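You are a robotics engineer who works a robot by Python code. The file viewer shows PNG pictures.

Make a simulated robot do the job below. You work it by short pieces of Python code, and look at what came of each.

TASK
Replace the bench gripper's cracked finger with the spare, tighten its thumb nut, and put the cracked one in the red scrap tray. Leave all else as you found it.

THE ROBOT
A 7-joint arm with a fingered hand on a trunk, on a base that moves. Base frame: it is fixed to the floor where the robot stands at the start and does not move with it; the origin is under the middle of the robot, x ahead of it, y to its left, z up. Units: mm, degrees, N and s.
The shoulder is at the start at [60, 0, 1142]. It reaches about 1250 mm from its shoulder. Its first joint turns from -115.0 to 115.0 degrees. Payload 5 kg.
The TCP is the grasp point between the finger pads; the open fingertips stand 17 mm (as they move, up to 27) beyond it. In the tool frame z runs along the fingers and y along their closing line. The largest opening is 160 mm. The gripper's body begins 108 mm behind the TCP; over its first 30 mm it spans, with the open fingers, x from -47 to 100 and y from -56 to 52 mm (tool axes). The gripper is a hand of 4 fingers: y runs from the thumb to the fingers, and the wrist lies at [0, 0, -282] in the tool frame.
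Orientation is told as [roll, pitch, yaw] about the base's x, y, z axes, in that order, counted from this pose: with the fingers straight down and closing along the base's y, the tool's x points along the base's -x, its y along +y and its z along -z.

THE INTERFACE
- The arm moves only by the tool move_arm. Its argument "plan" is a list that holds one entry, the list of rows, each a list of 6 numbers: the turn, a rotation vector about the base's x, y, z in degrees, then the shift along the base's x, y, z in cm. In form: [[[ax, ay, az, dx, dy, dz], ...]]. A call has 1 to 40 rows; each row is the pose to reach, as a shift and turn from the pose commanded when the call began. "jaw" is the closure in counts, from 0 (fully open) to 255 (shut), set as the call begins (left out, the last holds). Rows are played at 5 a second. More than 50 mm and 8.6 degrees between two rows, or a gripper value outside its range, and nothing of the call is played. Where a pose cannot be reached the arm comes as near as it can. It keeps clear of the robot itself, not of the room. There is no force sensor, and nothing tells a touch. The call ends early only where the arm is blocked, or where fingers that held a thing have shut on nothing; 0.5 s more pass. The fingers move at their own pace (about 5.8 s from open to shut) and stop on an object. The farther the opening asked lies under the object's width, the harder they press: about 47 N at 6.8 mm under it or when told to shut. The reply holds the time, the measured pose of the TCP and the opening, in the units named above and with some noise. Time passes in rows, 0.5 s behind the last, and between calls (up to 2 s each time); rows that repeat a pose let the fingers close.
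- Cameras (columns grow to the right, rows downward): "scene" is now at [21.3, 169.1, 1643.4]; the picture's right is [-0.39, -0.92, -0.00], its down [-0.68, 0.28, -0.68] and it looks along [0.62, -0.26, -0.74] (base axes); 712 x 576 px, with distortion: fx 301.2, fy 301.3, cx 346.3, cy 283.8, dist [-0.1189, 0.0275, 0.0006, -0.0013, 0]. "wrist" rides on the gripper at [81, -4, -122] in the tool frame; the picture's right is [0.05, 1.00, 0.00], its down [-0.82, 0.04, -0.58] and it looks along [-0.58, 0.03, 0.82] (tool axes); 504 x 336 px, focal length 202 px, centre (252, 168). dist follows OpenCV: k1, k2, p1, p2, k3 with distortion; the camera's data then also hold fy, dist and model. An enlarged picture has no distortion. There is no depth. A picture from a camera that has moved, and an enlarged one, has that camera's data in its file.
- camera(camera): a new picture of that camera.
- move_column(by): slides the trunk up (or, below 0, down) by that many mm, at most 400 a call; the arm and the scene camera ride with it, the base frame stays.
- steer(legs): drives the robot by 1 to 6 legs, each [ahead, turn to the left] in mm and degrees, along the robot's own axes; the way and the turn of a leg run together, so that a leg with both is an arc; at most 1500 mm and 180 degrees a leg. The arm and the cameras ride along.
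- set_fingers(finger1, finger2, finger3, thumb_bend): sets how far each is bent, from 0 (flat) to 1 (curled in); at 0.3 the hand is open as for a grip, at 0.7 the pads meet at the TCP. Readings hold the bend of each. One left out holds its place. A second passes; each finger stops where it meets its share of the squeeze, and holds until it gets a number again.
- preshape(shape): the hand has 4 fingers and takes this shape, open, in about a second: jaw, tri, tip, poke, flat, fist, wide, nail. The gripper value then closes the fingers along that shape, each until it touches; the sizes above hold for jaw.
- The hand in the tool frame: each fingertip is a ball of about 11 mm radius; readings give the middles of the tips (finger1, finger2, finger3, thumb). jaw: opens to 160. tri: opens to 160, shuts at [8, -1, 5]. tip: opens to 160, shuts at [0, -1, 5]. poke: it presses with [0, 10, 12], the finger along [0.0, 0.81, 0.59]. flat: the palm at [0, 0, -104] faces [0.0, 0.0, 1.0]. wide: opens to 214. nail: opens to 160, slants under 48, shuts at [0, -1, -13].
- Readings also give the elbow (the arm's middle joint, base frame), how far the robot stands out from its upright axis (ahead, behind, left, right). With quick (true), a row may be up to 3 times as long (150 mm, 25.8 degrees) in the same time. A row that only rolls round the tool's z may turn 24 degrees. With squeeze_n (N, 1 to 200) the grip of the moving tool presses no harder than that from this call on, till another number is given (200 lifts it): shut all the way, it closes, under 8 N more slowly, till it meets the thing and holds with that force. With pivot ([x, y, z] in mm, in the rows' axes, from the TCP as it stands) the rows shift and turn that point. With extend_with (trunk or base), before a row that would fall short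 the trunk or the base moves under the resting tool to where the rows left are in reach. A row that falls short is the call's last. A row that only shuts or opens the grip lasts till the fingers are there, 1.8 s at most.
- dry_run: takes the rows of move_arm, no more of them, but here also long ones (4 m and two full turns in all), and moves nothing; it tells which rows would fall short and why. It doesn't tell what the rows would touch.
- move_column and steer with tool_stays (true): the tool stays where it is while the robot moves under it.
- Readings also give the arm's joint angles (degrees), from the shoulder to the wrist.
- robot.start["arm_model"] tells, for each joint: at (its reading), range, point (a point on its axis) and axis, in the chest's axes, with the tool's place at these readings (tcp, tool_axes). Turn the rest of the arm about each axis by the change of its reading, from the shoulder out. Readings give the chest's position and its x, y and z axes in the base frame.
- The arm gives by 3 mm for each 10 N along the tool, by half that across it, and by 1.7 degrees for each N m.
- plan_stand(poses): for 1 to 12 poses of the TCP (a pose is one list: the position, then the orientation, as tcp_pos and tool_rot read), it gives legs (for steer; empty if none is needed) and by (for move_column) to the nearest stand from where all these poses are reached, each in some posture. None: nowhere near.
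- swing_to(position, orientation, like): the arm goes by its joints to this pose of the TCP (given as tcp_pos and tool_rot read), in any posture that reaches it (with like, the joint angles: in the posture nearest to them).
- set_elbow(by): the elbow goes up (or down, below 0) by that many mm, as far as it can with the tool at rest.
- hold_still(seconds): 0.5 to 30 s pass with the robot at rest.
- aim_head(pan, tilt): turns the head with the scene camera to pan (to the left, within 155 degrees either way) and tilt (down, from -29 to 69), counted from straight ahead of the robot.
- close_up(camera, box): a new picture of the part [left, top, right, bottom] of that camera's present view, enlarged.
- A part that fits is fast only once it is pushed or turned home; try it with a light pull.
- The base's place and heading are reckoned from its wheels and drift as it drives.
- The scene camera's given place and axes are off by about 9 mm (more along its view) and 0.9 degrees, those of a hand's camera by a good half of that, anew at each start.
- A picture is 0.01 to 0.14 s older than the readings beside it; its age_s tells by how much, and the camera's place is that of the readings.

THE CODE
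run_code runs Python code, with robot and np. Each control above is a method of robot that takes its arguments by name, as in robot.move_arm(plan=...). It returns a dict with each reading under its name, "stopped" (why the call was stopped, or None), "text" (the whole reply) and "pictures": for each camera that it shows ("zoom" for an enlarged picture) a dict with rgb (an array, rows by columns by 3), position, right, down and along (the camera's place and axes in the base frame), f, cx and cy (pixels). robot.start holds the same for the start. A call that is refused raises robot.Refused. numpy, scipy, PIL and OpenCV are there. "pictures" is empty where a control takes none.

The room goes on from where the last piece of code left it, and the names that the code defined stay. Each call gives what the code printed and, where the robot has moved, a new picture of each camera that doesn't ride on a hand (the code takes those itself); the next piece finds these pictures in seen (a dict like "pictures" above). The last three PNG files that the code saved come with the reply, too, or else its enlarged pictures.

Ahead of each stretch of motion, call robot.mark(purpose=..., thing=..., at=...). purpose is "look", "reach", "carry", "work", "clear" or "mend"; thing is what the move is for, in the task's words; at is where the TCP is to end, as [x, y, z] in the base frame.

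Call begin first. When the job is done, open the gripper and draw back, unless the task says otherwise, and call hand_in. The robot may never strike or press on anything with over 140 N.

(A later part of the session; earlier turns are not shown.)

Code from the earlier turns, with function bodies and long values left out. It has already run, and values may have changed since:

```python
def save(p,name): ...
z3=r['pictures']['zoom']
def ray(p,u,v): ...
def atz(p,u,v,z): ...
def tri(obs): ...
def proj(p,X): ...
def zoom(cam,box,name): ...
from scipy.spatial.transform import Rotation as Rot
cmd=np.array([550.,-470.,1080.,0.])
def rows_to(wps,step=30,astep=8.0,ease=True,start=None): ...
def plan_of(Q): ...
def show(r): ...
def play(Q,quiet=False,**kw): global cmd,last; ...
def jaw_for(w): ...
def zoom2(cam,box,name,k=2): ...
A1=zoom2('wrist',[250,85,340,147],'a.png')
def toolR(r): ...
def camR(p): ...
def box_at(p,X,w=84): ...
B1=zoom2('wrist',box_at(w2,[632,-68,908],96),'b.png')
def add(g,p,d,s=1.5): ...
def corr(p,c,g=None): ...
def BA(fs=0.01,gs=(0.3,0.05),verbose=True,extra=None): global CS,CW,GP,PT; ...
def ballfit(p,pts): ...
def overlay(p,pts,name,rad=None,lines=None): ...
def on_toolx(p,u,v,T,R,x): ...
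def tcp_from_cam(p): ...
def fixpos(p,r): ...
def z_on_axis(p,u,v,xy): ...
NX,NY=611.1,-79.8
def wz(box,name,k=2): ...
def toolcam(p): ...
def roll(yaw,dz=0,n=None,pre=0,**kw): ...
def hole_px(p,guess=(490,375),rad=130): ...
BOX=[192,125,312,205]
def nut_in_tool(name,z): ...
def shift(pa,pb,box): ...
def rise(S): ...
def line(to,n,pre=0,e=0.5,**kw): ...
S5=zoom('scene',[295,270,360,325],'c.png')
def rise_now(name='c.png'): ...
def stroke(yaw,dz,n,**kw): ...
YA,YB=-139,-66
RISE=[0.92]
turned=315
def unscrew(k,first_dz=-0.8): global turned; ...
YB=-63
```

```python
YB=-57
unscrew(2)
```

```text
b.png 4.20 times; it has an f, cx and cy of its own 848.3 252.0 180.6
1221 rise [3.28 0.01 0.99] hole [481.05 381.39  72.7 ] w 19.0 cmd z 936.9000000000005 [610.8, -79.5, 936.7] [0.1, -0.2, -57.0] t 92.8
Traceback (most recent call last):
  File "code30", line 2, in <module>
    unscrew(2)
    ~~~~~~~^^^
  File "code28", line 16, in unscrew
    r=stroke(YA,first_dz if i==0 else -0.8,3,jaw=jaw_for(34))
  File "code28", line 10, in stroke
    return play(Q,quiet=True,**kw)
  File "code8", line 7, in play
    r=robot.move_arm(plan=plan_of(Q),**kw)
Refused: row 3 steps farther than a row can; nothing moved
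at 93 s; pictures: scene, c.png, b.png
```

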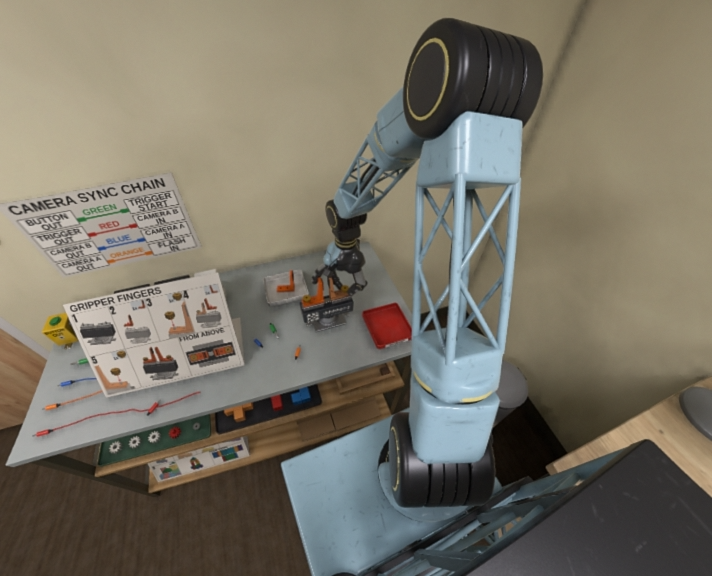

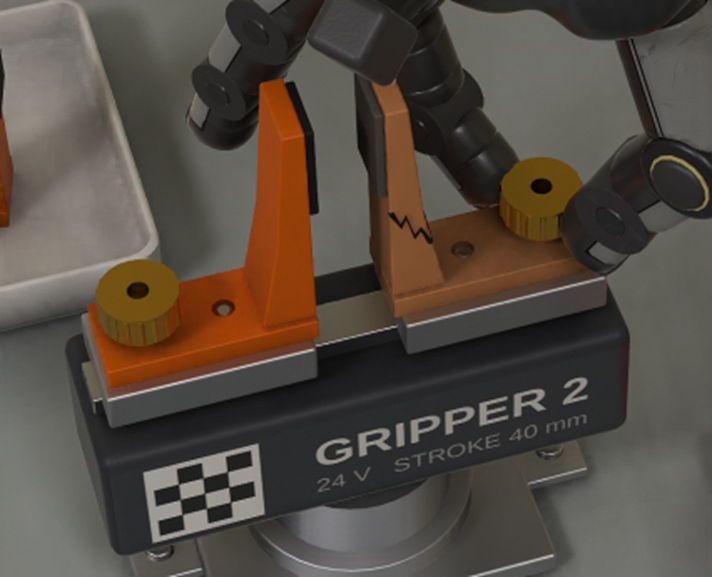

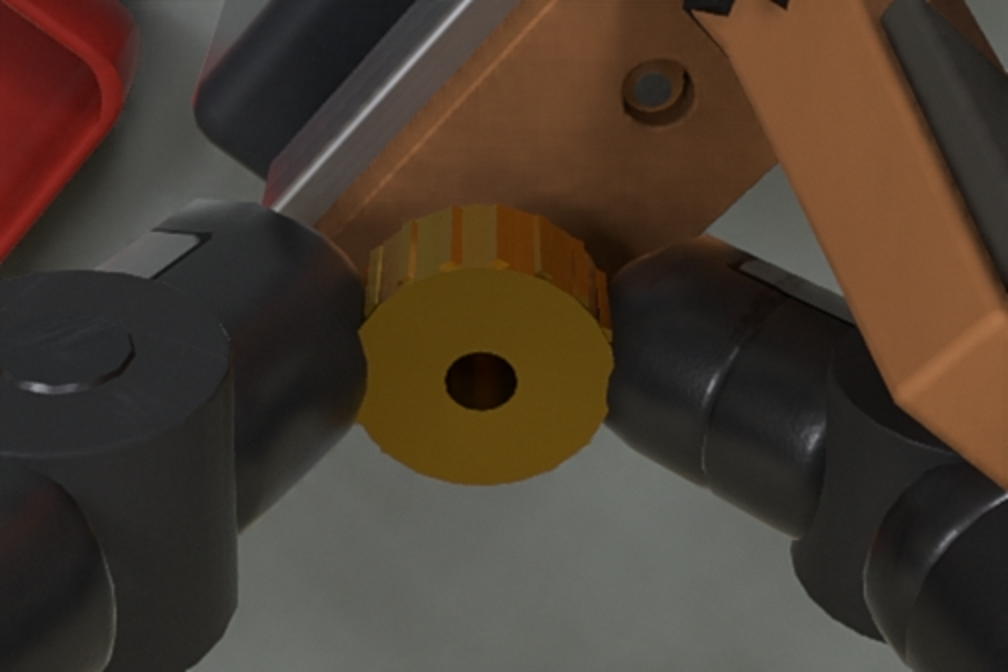

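```python
def unscrew(k):
    global turned
    for i in range(k):
        r=stroke(YA,-0.77,4,jaw=jaw_for(34))
        if r['stopped']: return
        r=stroke(YB,1.0,4,jaw=255,squeeze_n=12); turned+=YB-YA
        if r['stopped']: return
        h=rise_now(); p=wz(BOX,'b.png'); hp=hole_px(p)
        print(turned,round(turned/360,2),'rise',h,'hole',hp,'w',r['grip_width'],'cmd z',round(cmd[2],2),r['tcp_pos'],r['tool_rot'],'t',r['t'])
        RISE.append(h[0])
        if abs(h[0]-turned/360)>0.22 or h[2]<0.8 or hp is None or abs(hp[1]-384)>16: print('change'); return
YB=-55
unscrew(6)
```

```text
b.png 4.20 times; it has an f, cx and cy of its own 848.3 252.0 180.6
1305 3.62 rise [3.54 0.03 0.98] hole [482.7  381.47  72.07] w 18.2 cmd z 937.13 [611.5, -79.1, 936.4] [-0.2, 0.0, -54.6] t 97.8
b.png 4.20 times; it has an f, cx and cy of its own 848.3 252.0 180.6
1389 3.86 rise [3.84 0.04 0.98] hole [480.87 387.03  72.46] w 19.2 cmd z 937.36 [611.0, -78.1, 936.6] [-0.1, -0.3, -54.8] t 102.8
b.png 4.20 times; it has an f, cx and cy of its own 848.3 252.0 180.6
1473 4.09 rise [4.02 0.12 0.99] hole [487.5  386.12  71.77] w 19.2 cmd z 937.59 [610.5, -79.2, 937.0] [0.2, 0.0, -54.6] t 108.0
b.png 4.20 times; it has an f, cx and cy of its own 848.3 252.0 180.6
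1557 4.33 rise [4.32 0.01 0.98] hole [486.79 384.01  72.57] w 19.8 cmd z 937.82 [610.4, -79.0, 936.1] [0.1, -0.1, -54.7] t 113.1
b.png 4.20 times; it has an f, cx and cy of its own 848.3 252.0 180.6
1641 4.56 rise [4.53 0.02 0.98] hole [481.06 393.3   72.49] w 18.8 cmd z 938.05 [609.9, -77.3, 937.5] [0.1, -0.2, -54.4] t 118.3
b.png 4.20 times; it has an f, cx and cy of its own 848.3 252.0 180.6
1725 4.79 rise [ 4.69 -0.01  0.99] hole [484.05 388.38  71.96] w 20.6 cmd z 938.28 [610.2, -79.3, 936.8] [0.0, -0.3, -54.5] t 123.5
at 123 s; pictures: scene, c.png, b.png
```

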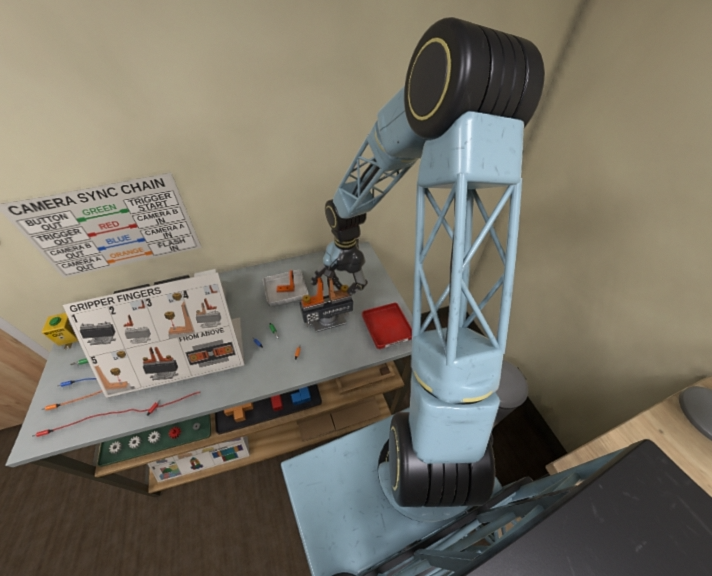

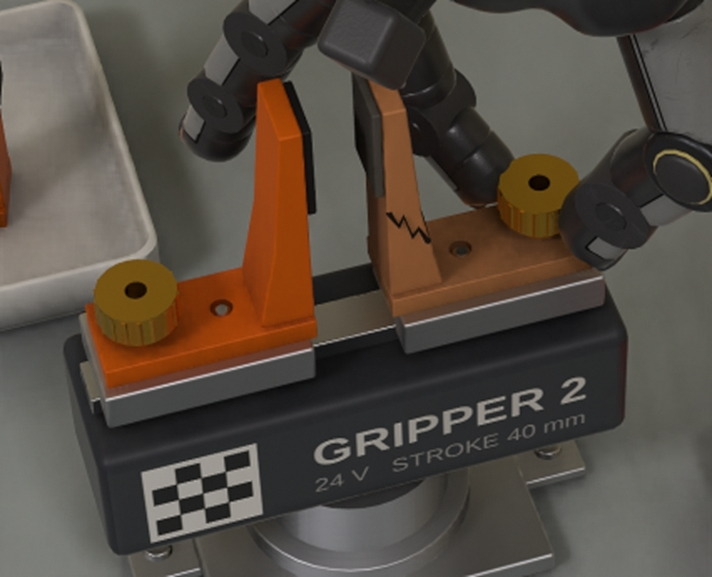

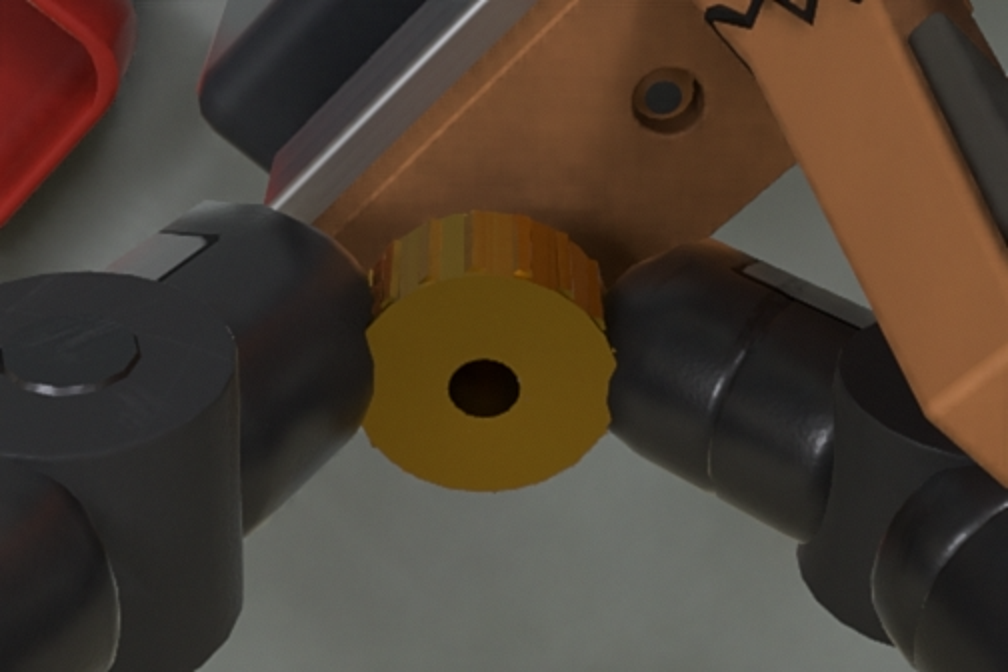

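```python
unscrew(8)
```

```text
b.png 4.20 times; it has an f, cx and cy of its own 848.3 252.0 180.6
1809 5.03 rise [5.   0.04 0.99] hole [484.65 389.83  72.15] w 18.6 cmd z 938.51 [611.4, -78.9, 936.4] [-0.1, 0.0, -54.5] t 128.6
b.png 4.20 times; it has an f, cx and cy of its own 848.3 252.0 180.6
1893 5.26 rise [ 6.84 -0.5   0.98] hole [486.57 387.51  72.35] w 20.4 cmd z 938.74 [609.9, -77.8, 938.9] [0.0, -0.3, -54.7] t 133.6
change
at 134 s; pictures: scene, c.png, b.png
```

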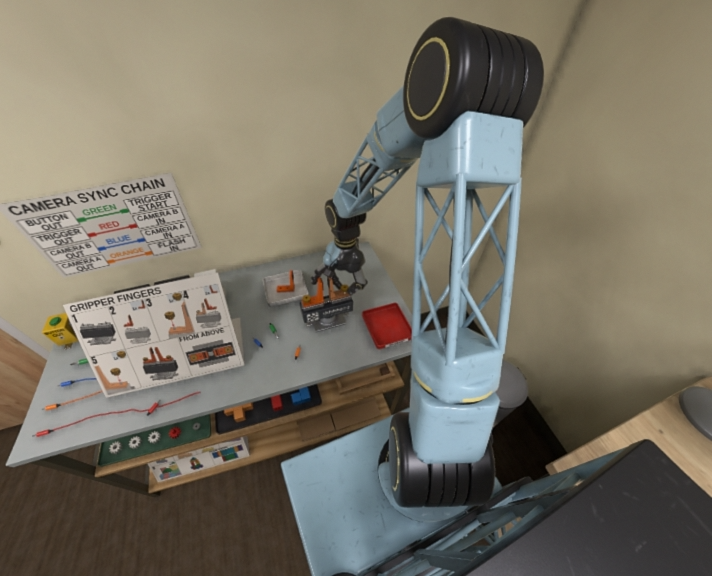

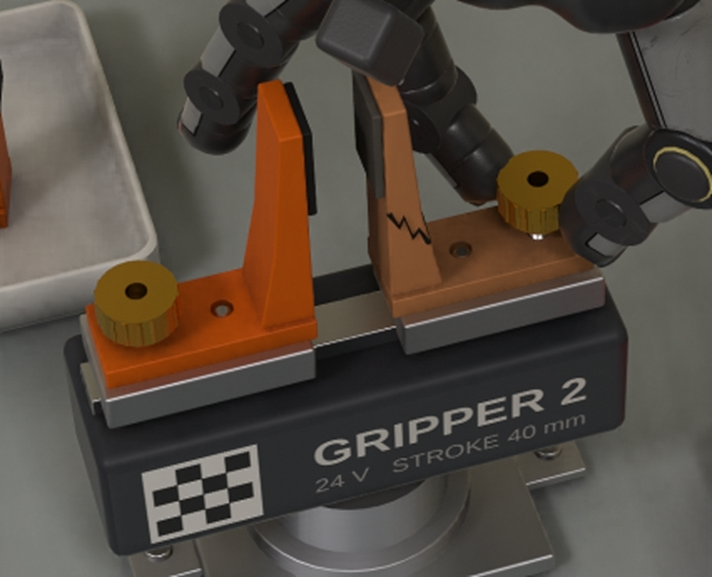

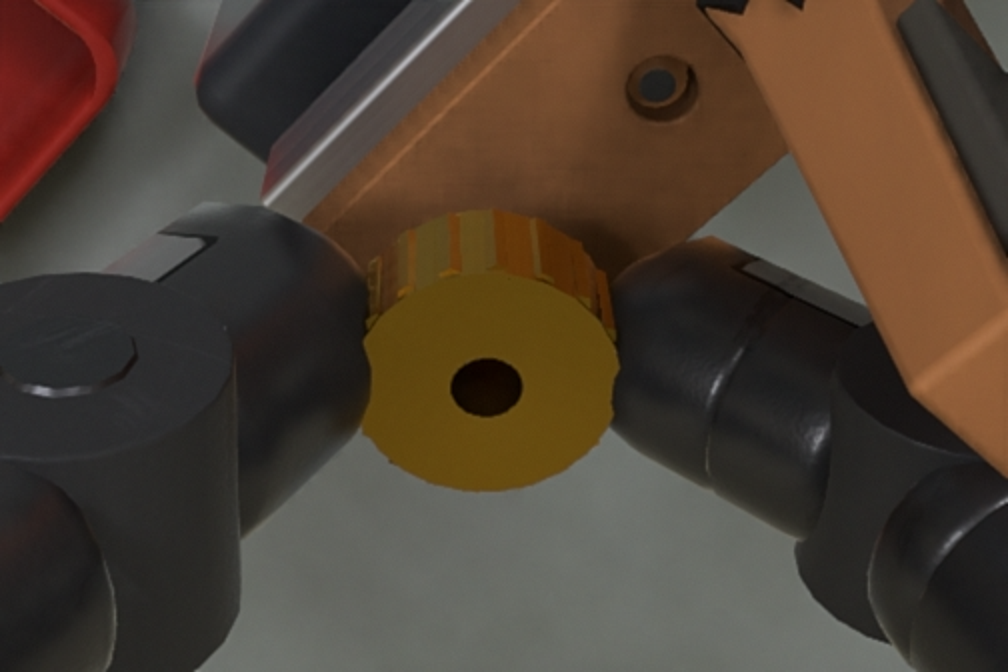

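```python
FREE=dict(cmd=cmd.copy(),pic=wz(BOX,'b.png'),wide=wz([190,70,400,210],'a.png'),scene=zoom('scene',[295,270,360,325],'c.png'))
from scipy.interpolate import PchipInterpolator
def timed(keys):
    # keys: list of (row index, pose); smooth monotone path from the present command
    T=[-1,0]+[k[0] for k in keys]+[keys[-1][0]+1]; P=np.array([cmd,cmd]+[list(k[1]) for k in keys]+[list(keys[-1][1])],float)
    Q=PchipInterpolator(T,P,axis=0)(np.arange(1,keys[-1][0]+1)); D=np.diff(np.vstack([cmd,Q]),axis=0)
    print('rows',len(Q),'max step',np.linalg.norm(D[:,:3],axis=1).max().round(1),'max turn',np.abs(D[:,3]).max().round(1))
    return Q
LX,LY=620.7,45.1
robot.mark(purpose='carry',thing='thumb nut',at=[LX,LY,949])
Q=timed([(4,[NX,NY,952,-55]),(9,[NX,NY,1020,-57]),(13,[616,-18,1035,-61]),(17,[LX,LY,1020,-65]),(22,[LX,LY,972,-65])])
r=play(Q)
F0=wz([182,105,322,198],'a.png'); F1=wz(BOX,'b.png'); print(hole_px(F1))
S7=zoom('scene',[285,260,360,325],'c.png')
```

```text
b.png 4.20 times; it has an f, cx and cy of its own 848.3 252.0 180.6
a.png 2.40 times; it has an f, cx and cy of its own 484.7 148.8 235.2
rows 22 max step 21.1 max turn 1.3
stopped None | t 138.5 tcp [620.6, 45.6, 971.5] rot [0.2, 0.2, -64.9] w 20.4 
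 tips [[29.9, 94.1, 4.2], [0.0, 19.6, 5.3], [-29.7, 102.4, 2.0], [-0.3, -22.2, 2.9]] bend [0.27, 0.66, 0.18, 0.65] 
 q [13.1, 24.7, 21.2, 117.4, -13.2, 40.0, -8.7] elbow [303.7, -40.7, 1575.8] chest [0.1, 0.6, 1142.9]
a.png 3.60 times; it has an f, cx and cy of its own 727.1 252.0 227.4
b.png 4.20 times; it has an f, cx and cy of its own 848.3 252.0 180.6
[487.06 387.46  72.92]
at 138 s; pictures: scene, a.png, b.png, c.png
```

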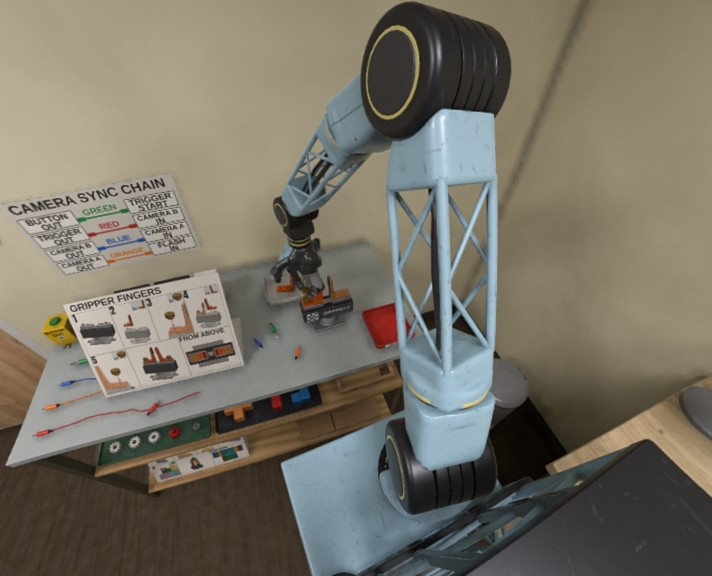

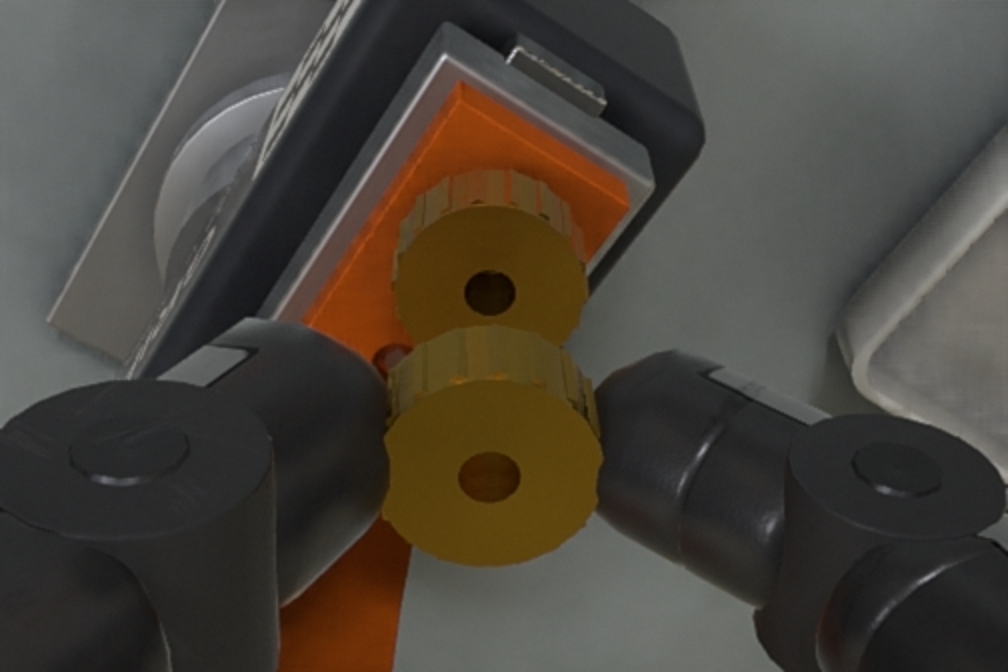

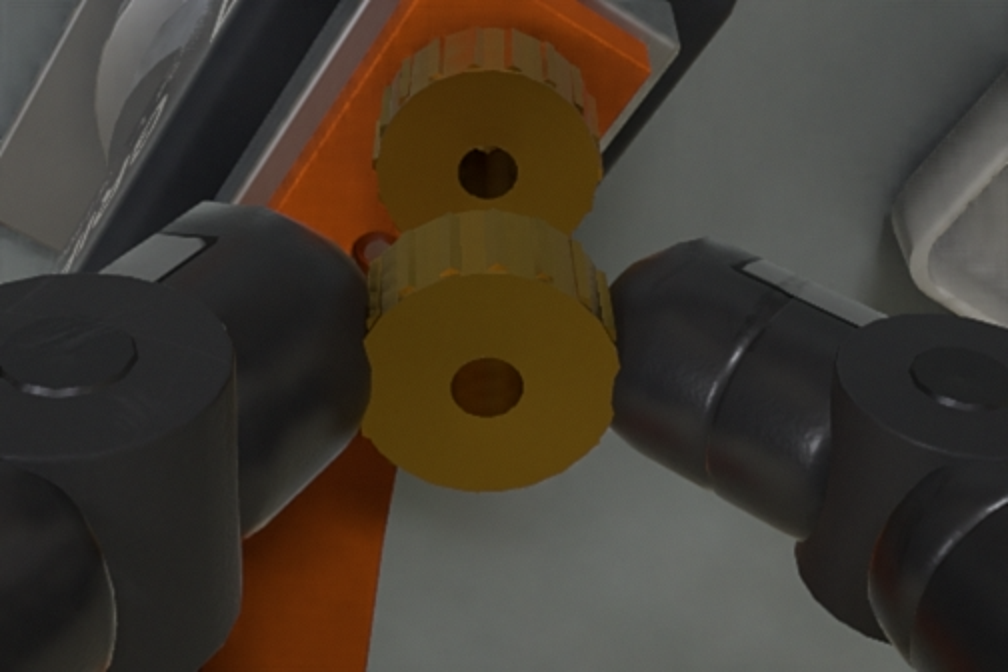

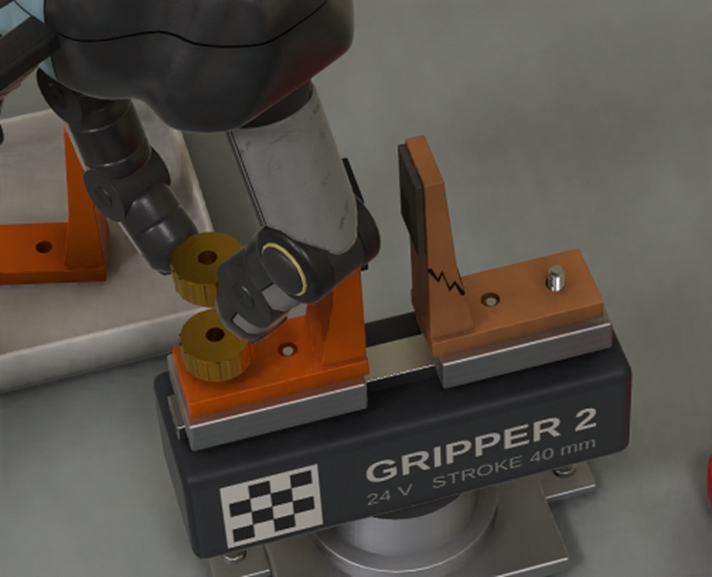

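```python
def Rt(yaw): return Rot.from_euler('z',yaw,degrees=True).as_matrix()@np.diag([-1.,1,-1])
a=atz(toolcam(F1),488,172.5,39.8); b=atz(toolcam(F1),487,387.5,-0.3); print(a,b)
d=Rt(-65)@(a-b); print(d)
assert np.linalg.norm(d[:2])<3
PX,PY=LX+d[0],LY+d[1]
r=play(timed([(3,[PX,PY,955,-65]),(7,[PX,PY,948.6,-65])]))
F2=wz(BOX,'a.png'); print(hole_px(F2))
S8=zoom('scene',[292,280,332,315],'b.png')
```

```text
[ 0.05  0.12 39.8 ] [-0.49  0.12 -0.3 ]
[ -0.23   0.48 -40.1 ]
rows 7 max step 7.6 max turn 0.0
stopped None | t 140.1 tcp [619.3, 47.4, 949.2] rot [0.1, 0.2, -64.8] w 20.5 
 tips [[29.9, 94.1, 4.2], [0.0, 19.6, 5.3], [-29.7, 102.4, 2.0], [-0.3, -22.2, 2.9]] bend [0.27, 0.66, 0.18, 0.65] 
 q [12.2, 26.6, 20.2, 118.1, -14.4, 37.5, -7.6] elbow [317.1, -38.1, 1571.0] chest [0.1, 0.6, 1142.9]
a.png 4.20 times; it has an f, cx and cy of its own 848.3 252.0 180.6
[486.75 388.3   72.84]
at 140 s; pictures: scene, a.png, b.png
```

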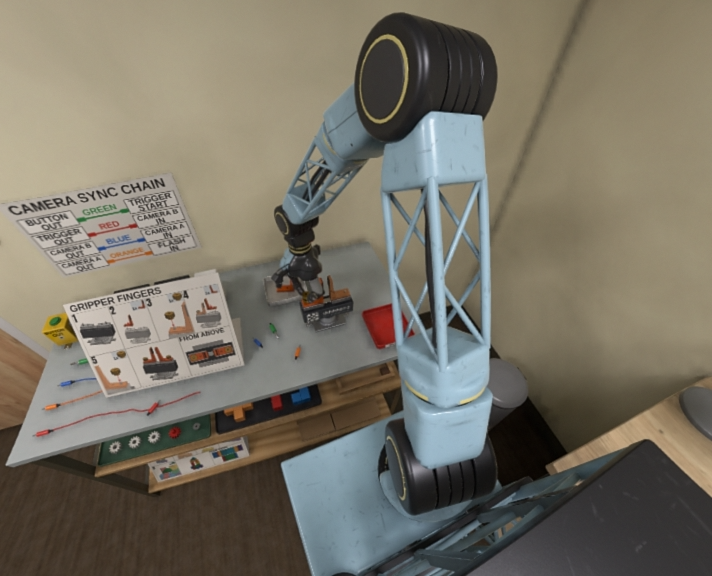

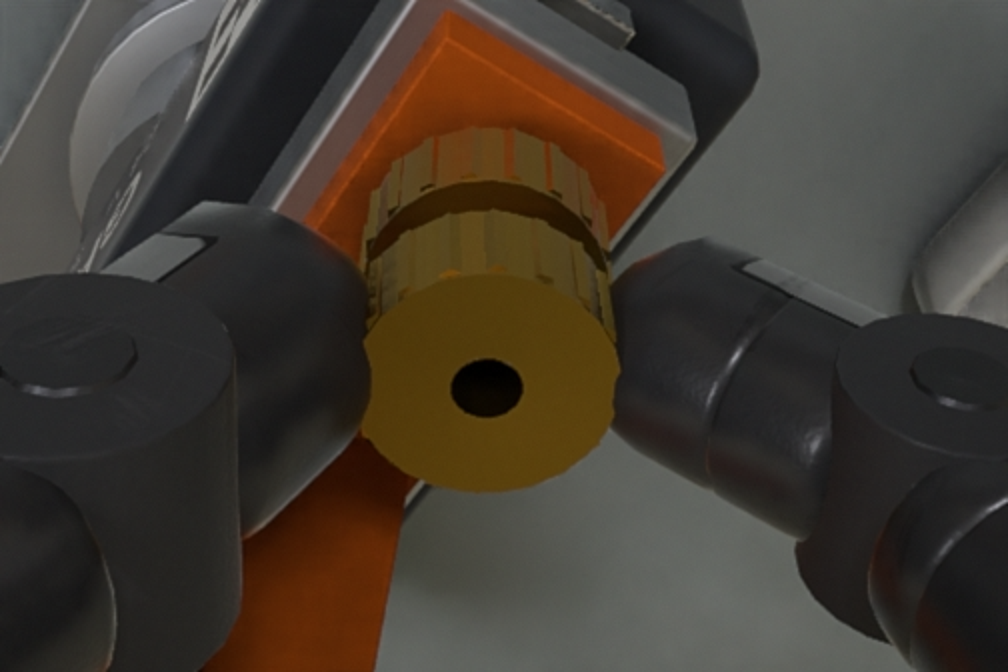

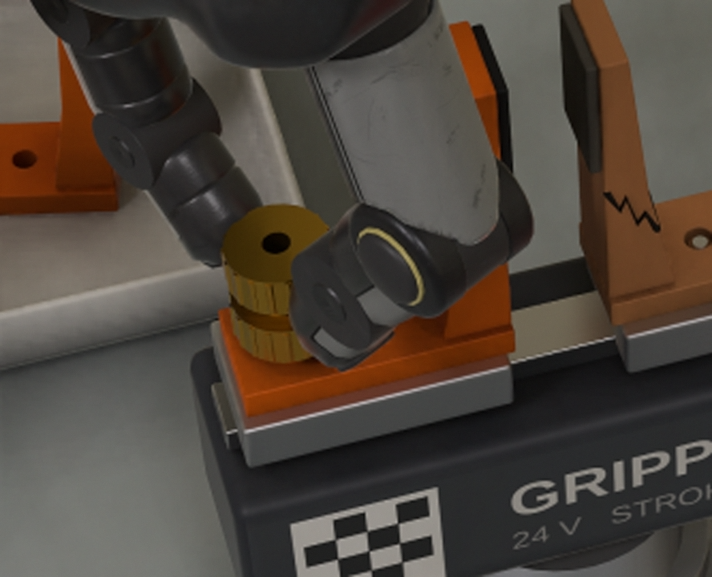

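```python
PARK=cmd.copy()
robot.mark(purpose='clear',thing='thumb nut',at=[PX,PY,949])
r=play([cmd],jaw=jaw_for(38))
F3=wz(BOX,'a.png'); h=hole_px(F3); print(h)
assert h is not None and np.abs(h[:2]-[487,388]).max()<25
GX,GY,GYAW=614.4,-34.3,85.5
robot.mark(purpose='reach',thing='cracked finger',at=[GX,GY,960])
Q=timed([(3,[PX,PY,978,-65]),(6,[PX,PY-3,1028,-58]),(15,[617,0,1040,10]),(23,[GX,GY+2,1034,72]),(27,[GX,GY,1015,GYAW])])
print(robot.dry_run(plan=plan_of(Q))['text'])
r=play(Q,jaw=jaw_for(44))
w4=fixpos(robot.camera(camera='wrist')['pictures']['wrist'],last); save(w4,'b.png')
G1=wz(box_at(corr(w4,CW),[613,-62,915],110),'c.png')
```

```text
stopped None | t 141.8 tcp [619.3, 47.3, 949.1] rot [0.1, 0.2, -64.9] w 38.7 
 tips [[29.8, 124.9, -15.5], [0.3, 29.9, 6.0], [-29.7, 120.4, -10.0], [0.1, -31.9, 4.5]] bend [0.01, 0.6, 0.05, 0.6] 
 q [12.2, 26.6, 20.2, 118.1, -14.4, 37.5, -7.6] elbow [317.1, -38.1, 1571.0] chest [0.2, 0.6, 1142.9]
a.png 4.20 times; it has an f, cx and cy of its own 848.3 252.0 180.6
[482.09 386.34  72.85]
rows 27 max step 20.7 max turn 8.9
every row is in reach
fingertips at the last pose, as now bent (base frame): [[487.0, -54.0, 1030.0], [584.0, -31.0, 1009.0], [497.0, 6.0, 1026.0], [646.0, -36.0, 1011.0]]
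Traceback (most recent call last):
  File "code35", line 10, in <module>
    r=play(Q,jaw=jaw_for(44))
  File "code8", line 7, in play
    r=robot.move_arm(plan=plan_of(Q),**kw)
Refused: row 12 steps farther than a row can; nothing moved
at 142 s; pictures: scene, a.png
```

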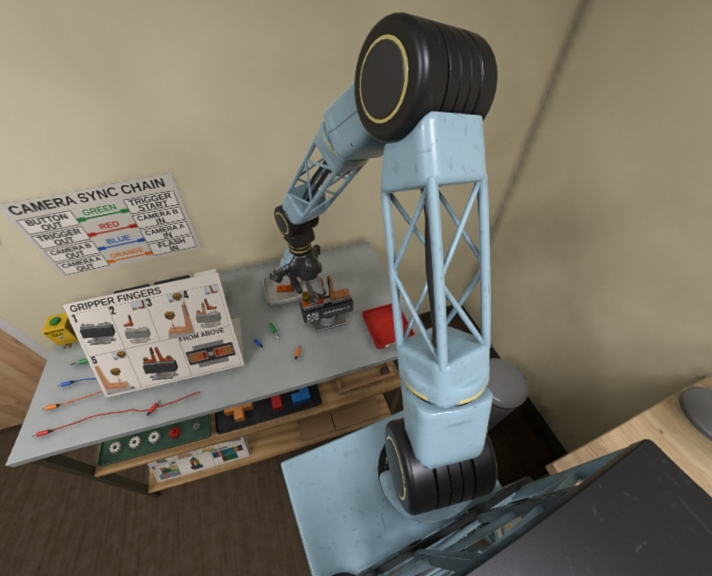

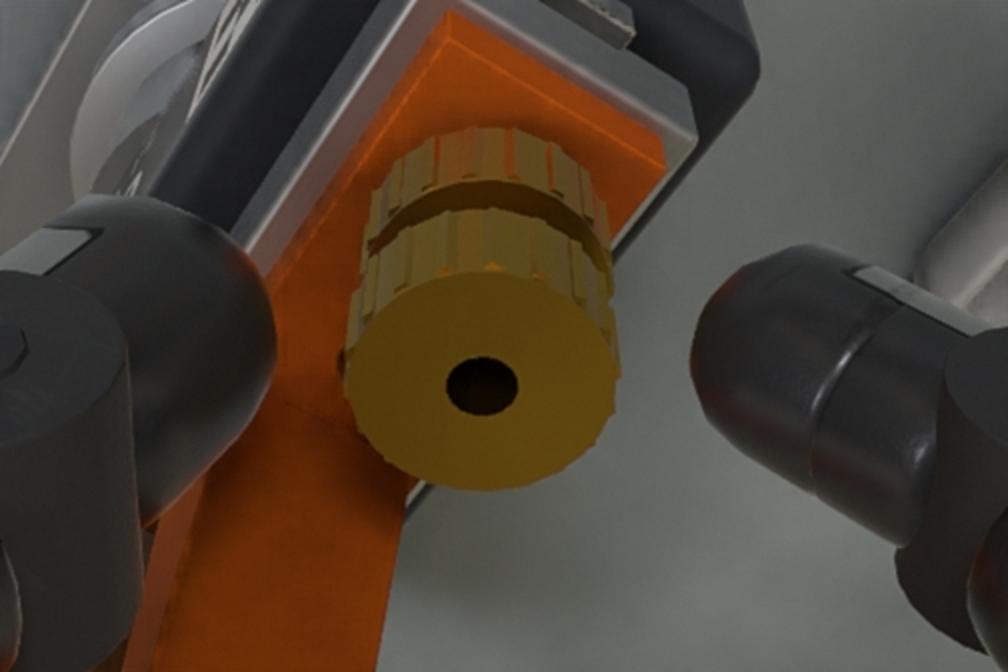

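```python
Q=timed([(3,[PX,PY,978,-65]),(6,[PX,PY-3,1028,-58]),(16,[617,0,1040,12]),(24,[GX,GY+2,1034,71]),(28,[GX,GY,1015,GYAW])])
r=play(Q,jaw=jaw_for(44))
w4=fixpos(robot.camera(camera='wrist')['pictures']['wrist'],last); save(w4,'b.png')
G1=wz(box_at(corr(w4,CW),[613,-62,915],120),'c.png')
G2=wz(box_at(corr(w4,CW),[617,-15,985],120),'d.png')
```

```text
rows 28 max step 20.8 max turn 8.2
stopped None | t 147.8 tcp [615.1, -33.7, 1015.4] rot [0.2, -0.2, 85.6] w 44.3 
 tips [[30.2, 122.6, -12.9], [-0.4, 32.3, 6.5], [-30.4, 122.9, -13.5], [-0.5, -35.0, 4.6]] bend [0.02, 0.59, 0.02, 0.59] 
 q [47.2, 29.0, 54.2, 116.8, -30.8, 49.8, -151.2] elbow [264.2, -171.3, 1566.9] chest [0.2, 0.5, 1142.9]
c.png 4.20 times; it has an f, cx and cy of its own 848.3 252.0 470.4
d.png 4.20 times; it has an f, cx and cy of its own 848.3 268.8 168.0
at 148 s; pictures: scene, b.png, c.png, d.png
```

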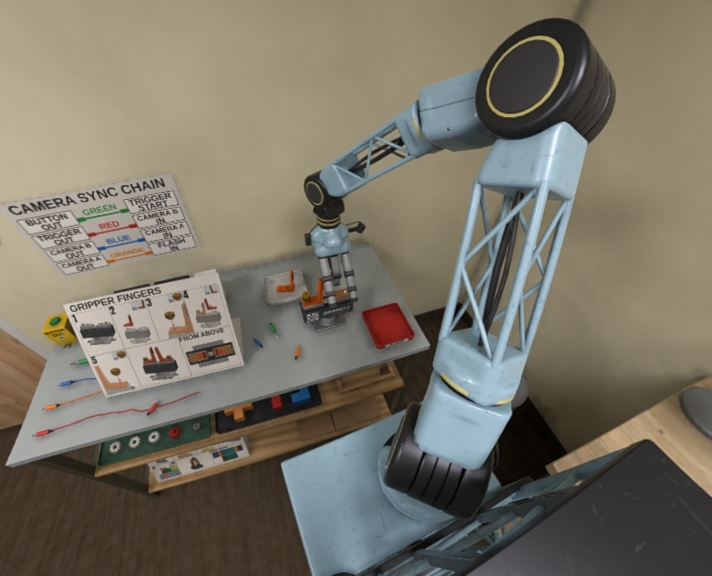

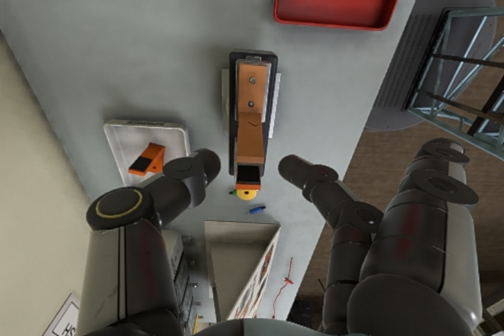

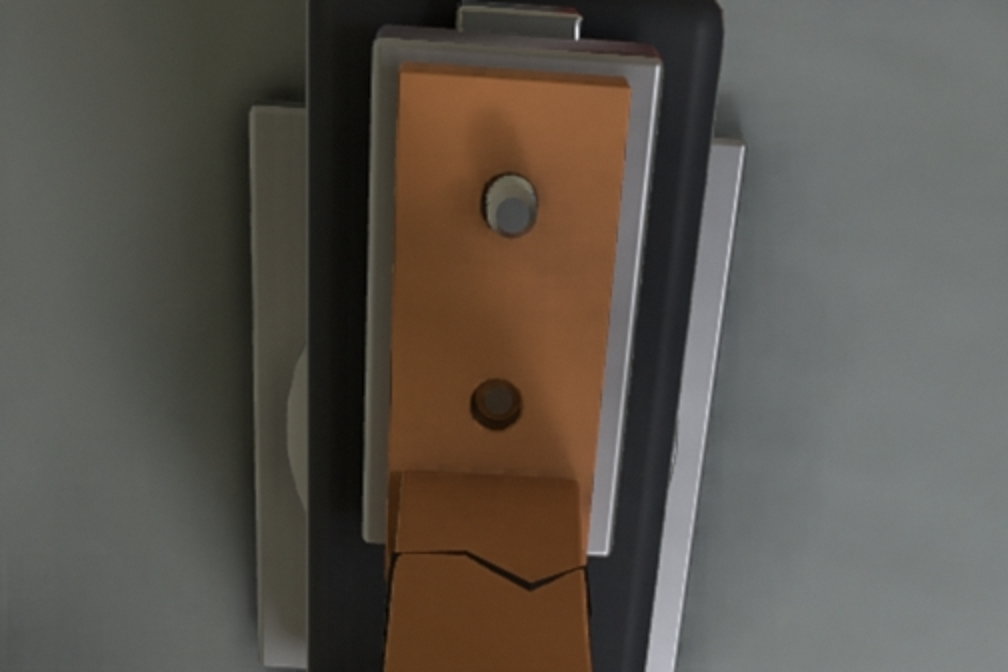

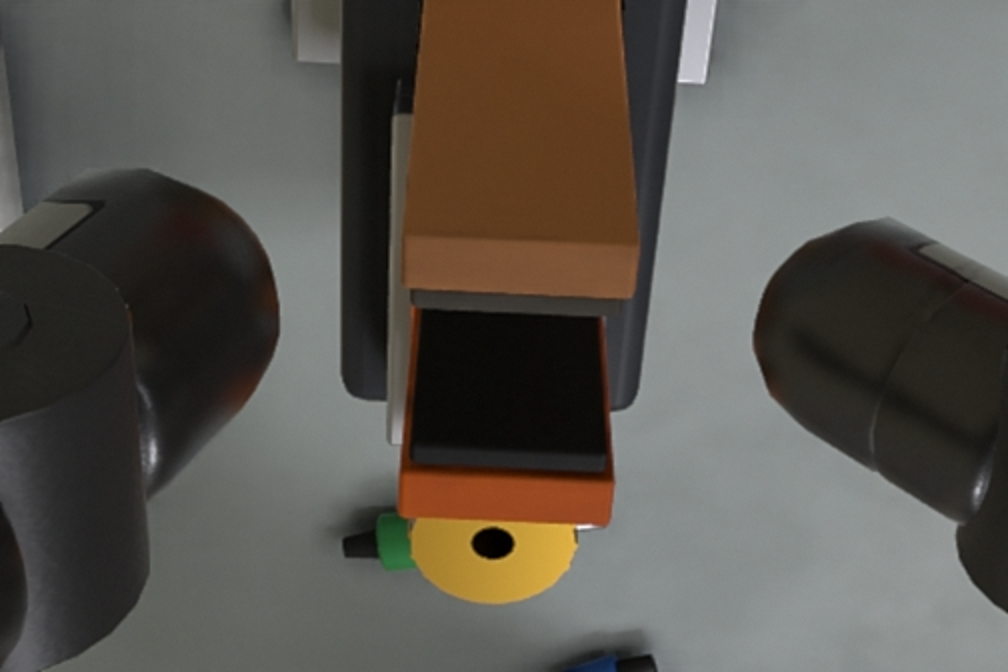

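```python
G3=wz([100,125,190,185],'a.png')
add('W4',G1,dict(stud=(514,216),pinR=(496,404.5),plnr=(744,143)),1.5)
add('W4',G2,dict(Lfb=(398,517),Lnb=(611,527),Rfb=(405,237),Rnb=(640,245),Rff=(402,288),Rnf=(634,299),plnl=(707,84)),3)
add('W2',B1,dict(stud=(276,456)),3); add('W1',A1,dict(stud=(274,300)),3)
BA(gs=(0.5,0.1),verbose=False); print(GP['W4'],PT['stud'],PT['pinR'],PT['nutL'])
for n,p,u,v,z in (('stud',G1,514,216,924.5),('pin',G1,496,404.5,915.3),('Rfb',G2,405,237,995),('Rnb',G2,640,245,995),('Rff',G2,402,288,995),('Rnf',G2,634,299,995),('e1',G1,399,73,915.3),('e2',G1,630,88,915.3),('base',G1,402,471,915.3)):
    print(n,atz(toolcam(p),u,v,1015.2-z))
```

```text
a.png 5.60 times; it has an f, cx and cy of its own 1131.0 851.2 240.8
cost 26.748797383018662 n 124
CW [-0.64 -4.26 -7.71  0.78  0.62 -0.32 -0.  ] [0.39 0.6  0.93 0.1  0.11 0.14 0.01]
CS [-4.46  1.47 -5.4   0.36  0.65 -0.22 -0.  ] [3.07 3.19 4.19 0.21 0.21 0.2  0.01]
nutR [611.18 -79.49 932.57]
[-0.04 -0.45 -0.78 -0.03  0.03 -0.03] [610.93 -79.69 924.88] [613.19 -54.53 915.51] [621.17  45.98 932.64]
stud [45.58  0.73 90.7 ]
pin [20.19  0.09 99.9 ]
Rfb [  0.03 -11.46  20.2 ]
Rnb [ 0.45 12.19 20.2 ]
Rff [ -6.08 -11.66  20.2 ]
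Rnf [-6.07 12.19 20.2 ]
e1 [ 58.9  -13.79  99.9 ]
e2 [58.96 13.93 99.9 ]
base [ 10.46 -12.1   99.9 ]
at 148 s; pictures: a.png
```

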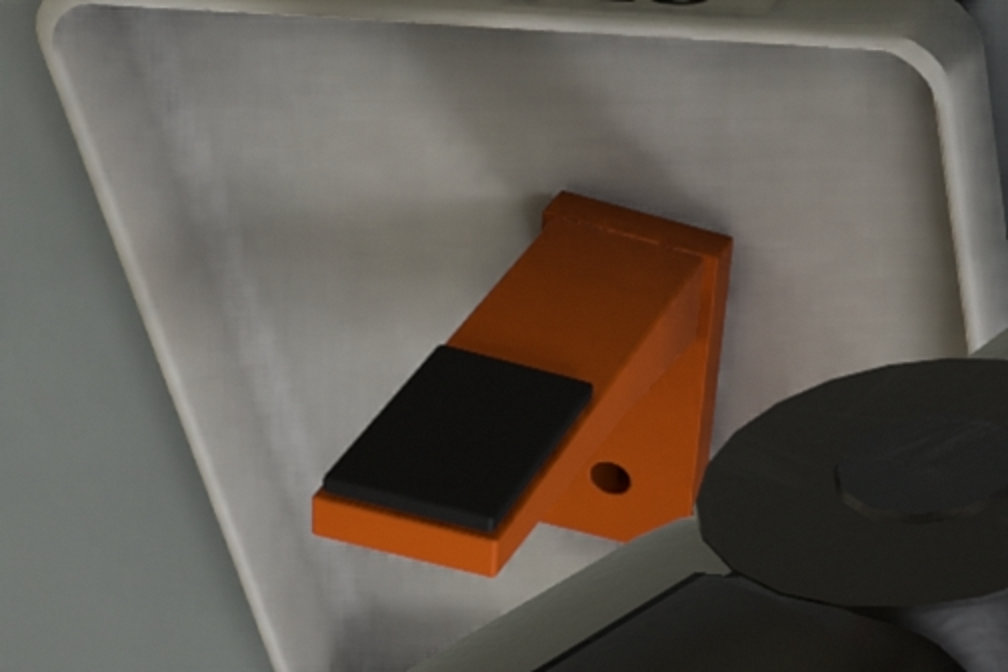

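```python
add('W4',G3,dict(sh1=(610,478),Sfb=(312,533),Snb=(496,577),Sff=(313,495),Snf=(497,539)),2.5)
BA(gs=(0.5,0.1),verbose=False); print([(n,PT[n]) for n in PT if n[0] in 'Ss'])
GX,GY=614.3,-33.1
r=play(timed([(6,[GX,GY,960,GYAW])]),jaw=jaw_for(36))
FB=[198,58,306,130]; UB=[175,130,325,230]
H0a=wz(FB,'a.png'); H0b=wz(UB,'b.png')
r=play([cmd],jaw=255,squeeze_n=20)
H1a=wz(FB,'c.png'); H1b=wz(UB,'d.png')
save(H0a,'a.png')
```

```text
cost 27.507216325653914 n 134
CW [-0.56 -4.28 -7.92  0.76  0.6  -0.33 -0.  ] [0.37 0.59 0.91 0.1  0.1  0.14 0.01]
CS [-4.68  1.3  -5.7   0.35  0.66 -0.23 -0.  ] [2.78 3.07 4.14 0.21 0.19 0.19 0.01]
nutR [611.17 -79.47 932.58]
[('Sef', array([823.73, 107.94, 810.45])), ('Sen', array([797.46, 116.88, 810.89])), ('Sfb', array([802.27,  53.65, 890.38])), ('Sff', array([799.92,  47.38, 890.56])), ('Snb', array([779.85,  61.51, 890.67])), ('Snf', array([777.72,  55.13, 890.6 ])), ('screw', array([609.21, -83.7 , 804.61])), ('sh1', array([806.13,  99.44, 810.63])), ('sh2', array([797.4 ,  75.79, 810.8 ])), ('stud', array([610.95, -79.71, 924.77]))]
rows 6 max step 13.2 max turn 0.0
stopped None | t 149.4 tcp [615.6, -33.4, 959.4] rot [0.2, -0.2, 85.5] w 34.8 
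 tips [[30.7, 124.1, -15.4], [0.1, 27.9, 5.7], [-30.4, 125.4, -15.1], [-0.5, -30.1, 4.3]] bend [0.01, 0.61, 0.01, 0.61] 
 q [43.2, 33.1, 49.4, 118.6, -36.0, 44.6, -146.9] elbow [298.0, -181.9, 1547.8] chest [0.2, 0.4, 1142.9]
a.png 4.67 times; it has an f, cx and cy of its own 942.5 252.0 513.3
b.png 3.36 times; it has an f, cx and cy of its own 678.6 258.7 127.7
stopped None | t 150.9 tcp [615.3, -33.2, 959.4] rot [0.2, -0.2, 85.5] w 21.3 
 tips [[30.0, 113.3, -5.5], [0.2, 19.6, 5.6], [-30.1, 113.2, -5.0], [0.4, -21.2, 3.1]] bend [0.12, 0.66, 0.12, 0.65] 
 q [43.2, 33.0, 49.4, 118.7, -36.0, 44.7, -146.9] elbow [297.3, -180.0, 1548.3] chest [0.2, 0.5, 1142.8]
c.png 4.67 times; it has an f, cx and cy of its own 942.5 252.0 513.3
d.png 3.36 times; it has an f, cx and cy of its own 678.6 258.7 127.7
at 151 s; pictures: scene, c.png, d.png, a.png
```

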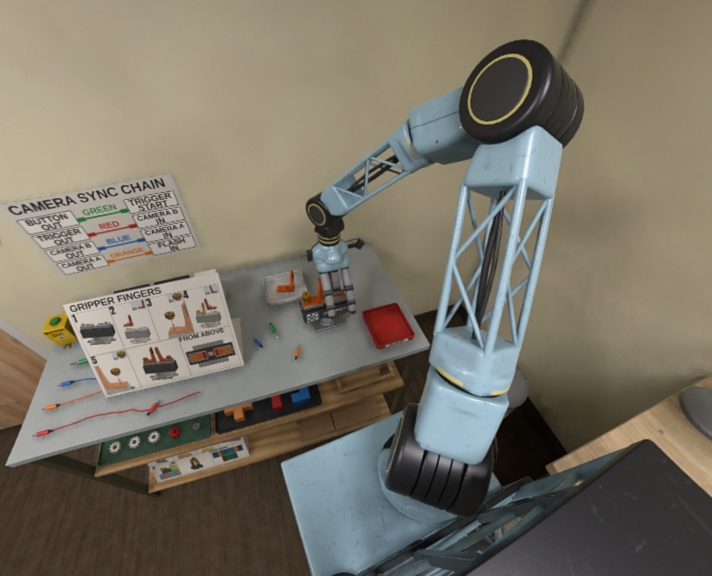

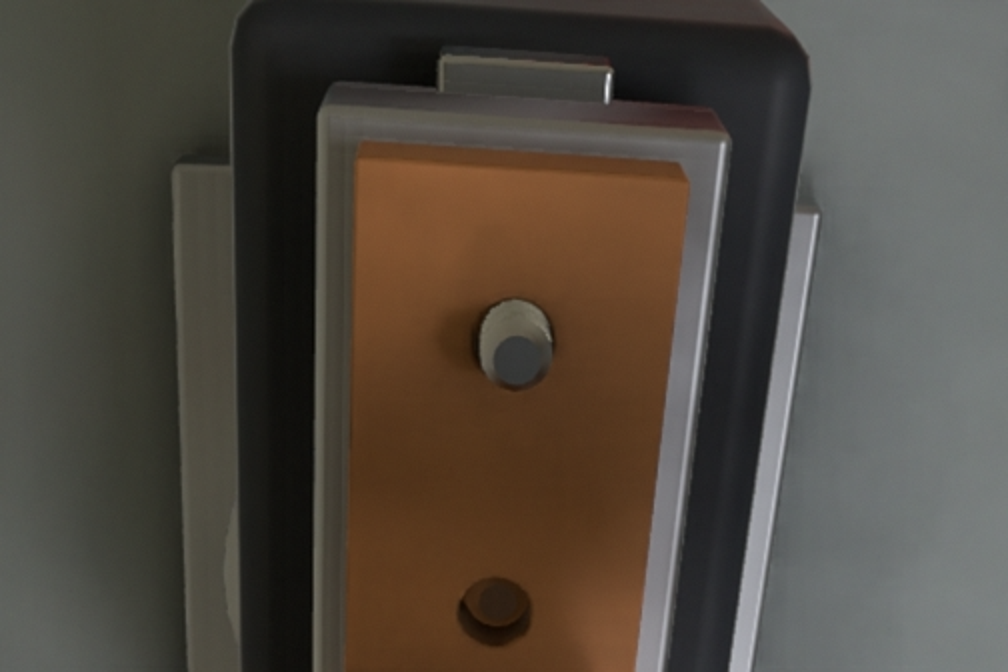

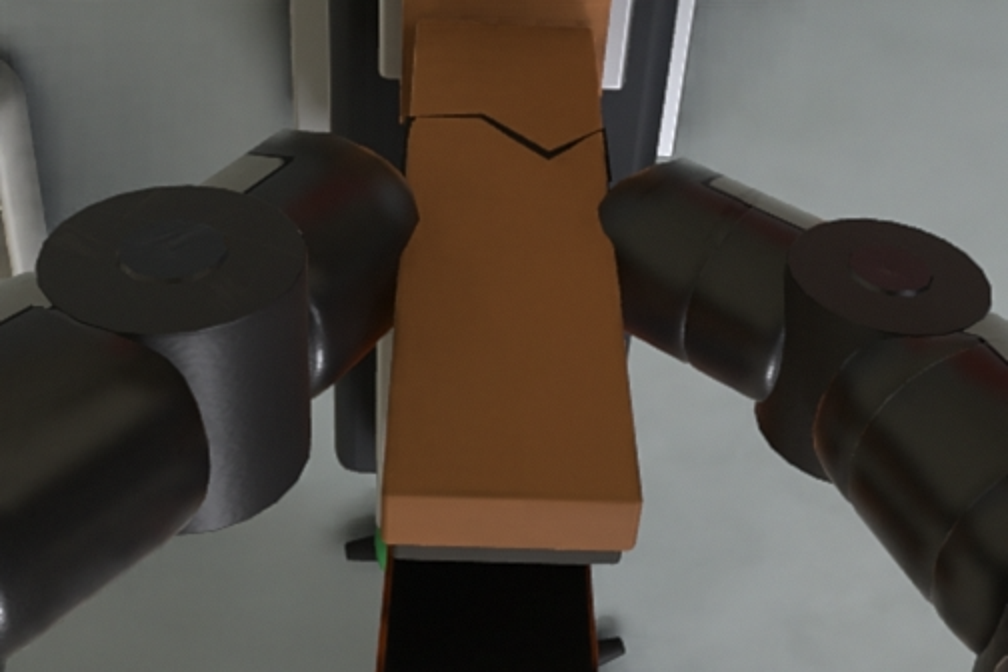

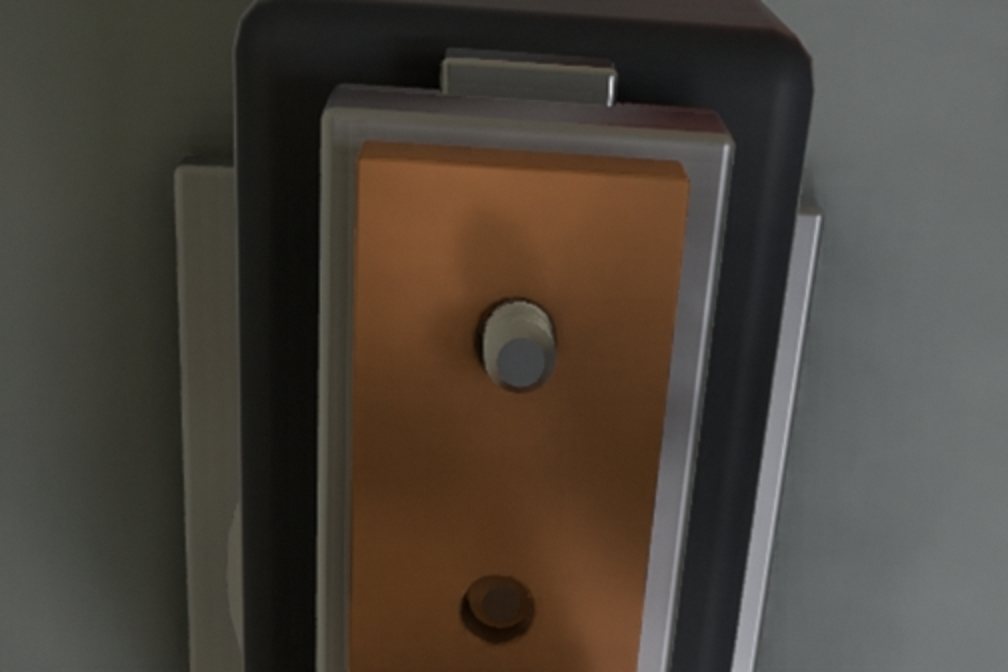

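```python
SEAT=cmd.copy()
TRAY=np.mean([PT[n] for n in ('tfl','tfr','tnl','tnr')],axis=0); print(TRAY)
robot.mark(purpose='carry',thing='cracked finger',at=[515,-180,857])
r=play(timed([(4,[GX,GY,968,GYAW]),(9,[GX,GY,990,GYAW])]))
H2a=wz(FB,'a.png'); H2b=wz(UB,'b.png')
S9=zoom('scene',[290,255,370,325],'c.png')
```

```text
[ 503.25 -191.47  822.95]
rows 9 max step 5.9 max turn 0.0
stopped None | t 153.2 tcp [613.9, -32.4, 990.3] rot [0.2, -0.2, 85.5] w 21.3 
 tips [[29.9, 94.7, 3.4], [0.2, 19.6, 5.6], [-30.1, 95.0, 4.1], [0.4, -21.2, 3.1]] bend [0.27, 0.66, 0.27, 0.65] 
 q [45.3, 30.7, 52.0, 117.8, -33.1, 47.3, -149.1] elbow [279.5, -171.4, 1555.5] chest [0.3, 0.4, 1142.9]
a.png 4.67 times; it has an f, cx and cy of its own 942.5 252.0 513.3
b.png 3.36 times; it has an f, cx and cy of its own 678.6 258.7 127.7
at 153 s; pictures: scene, a.png, b.png, c.png
```

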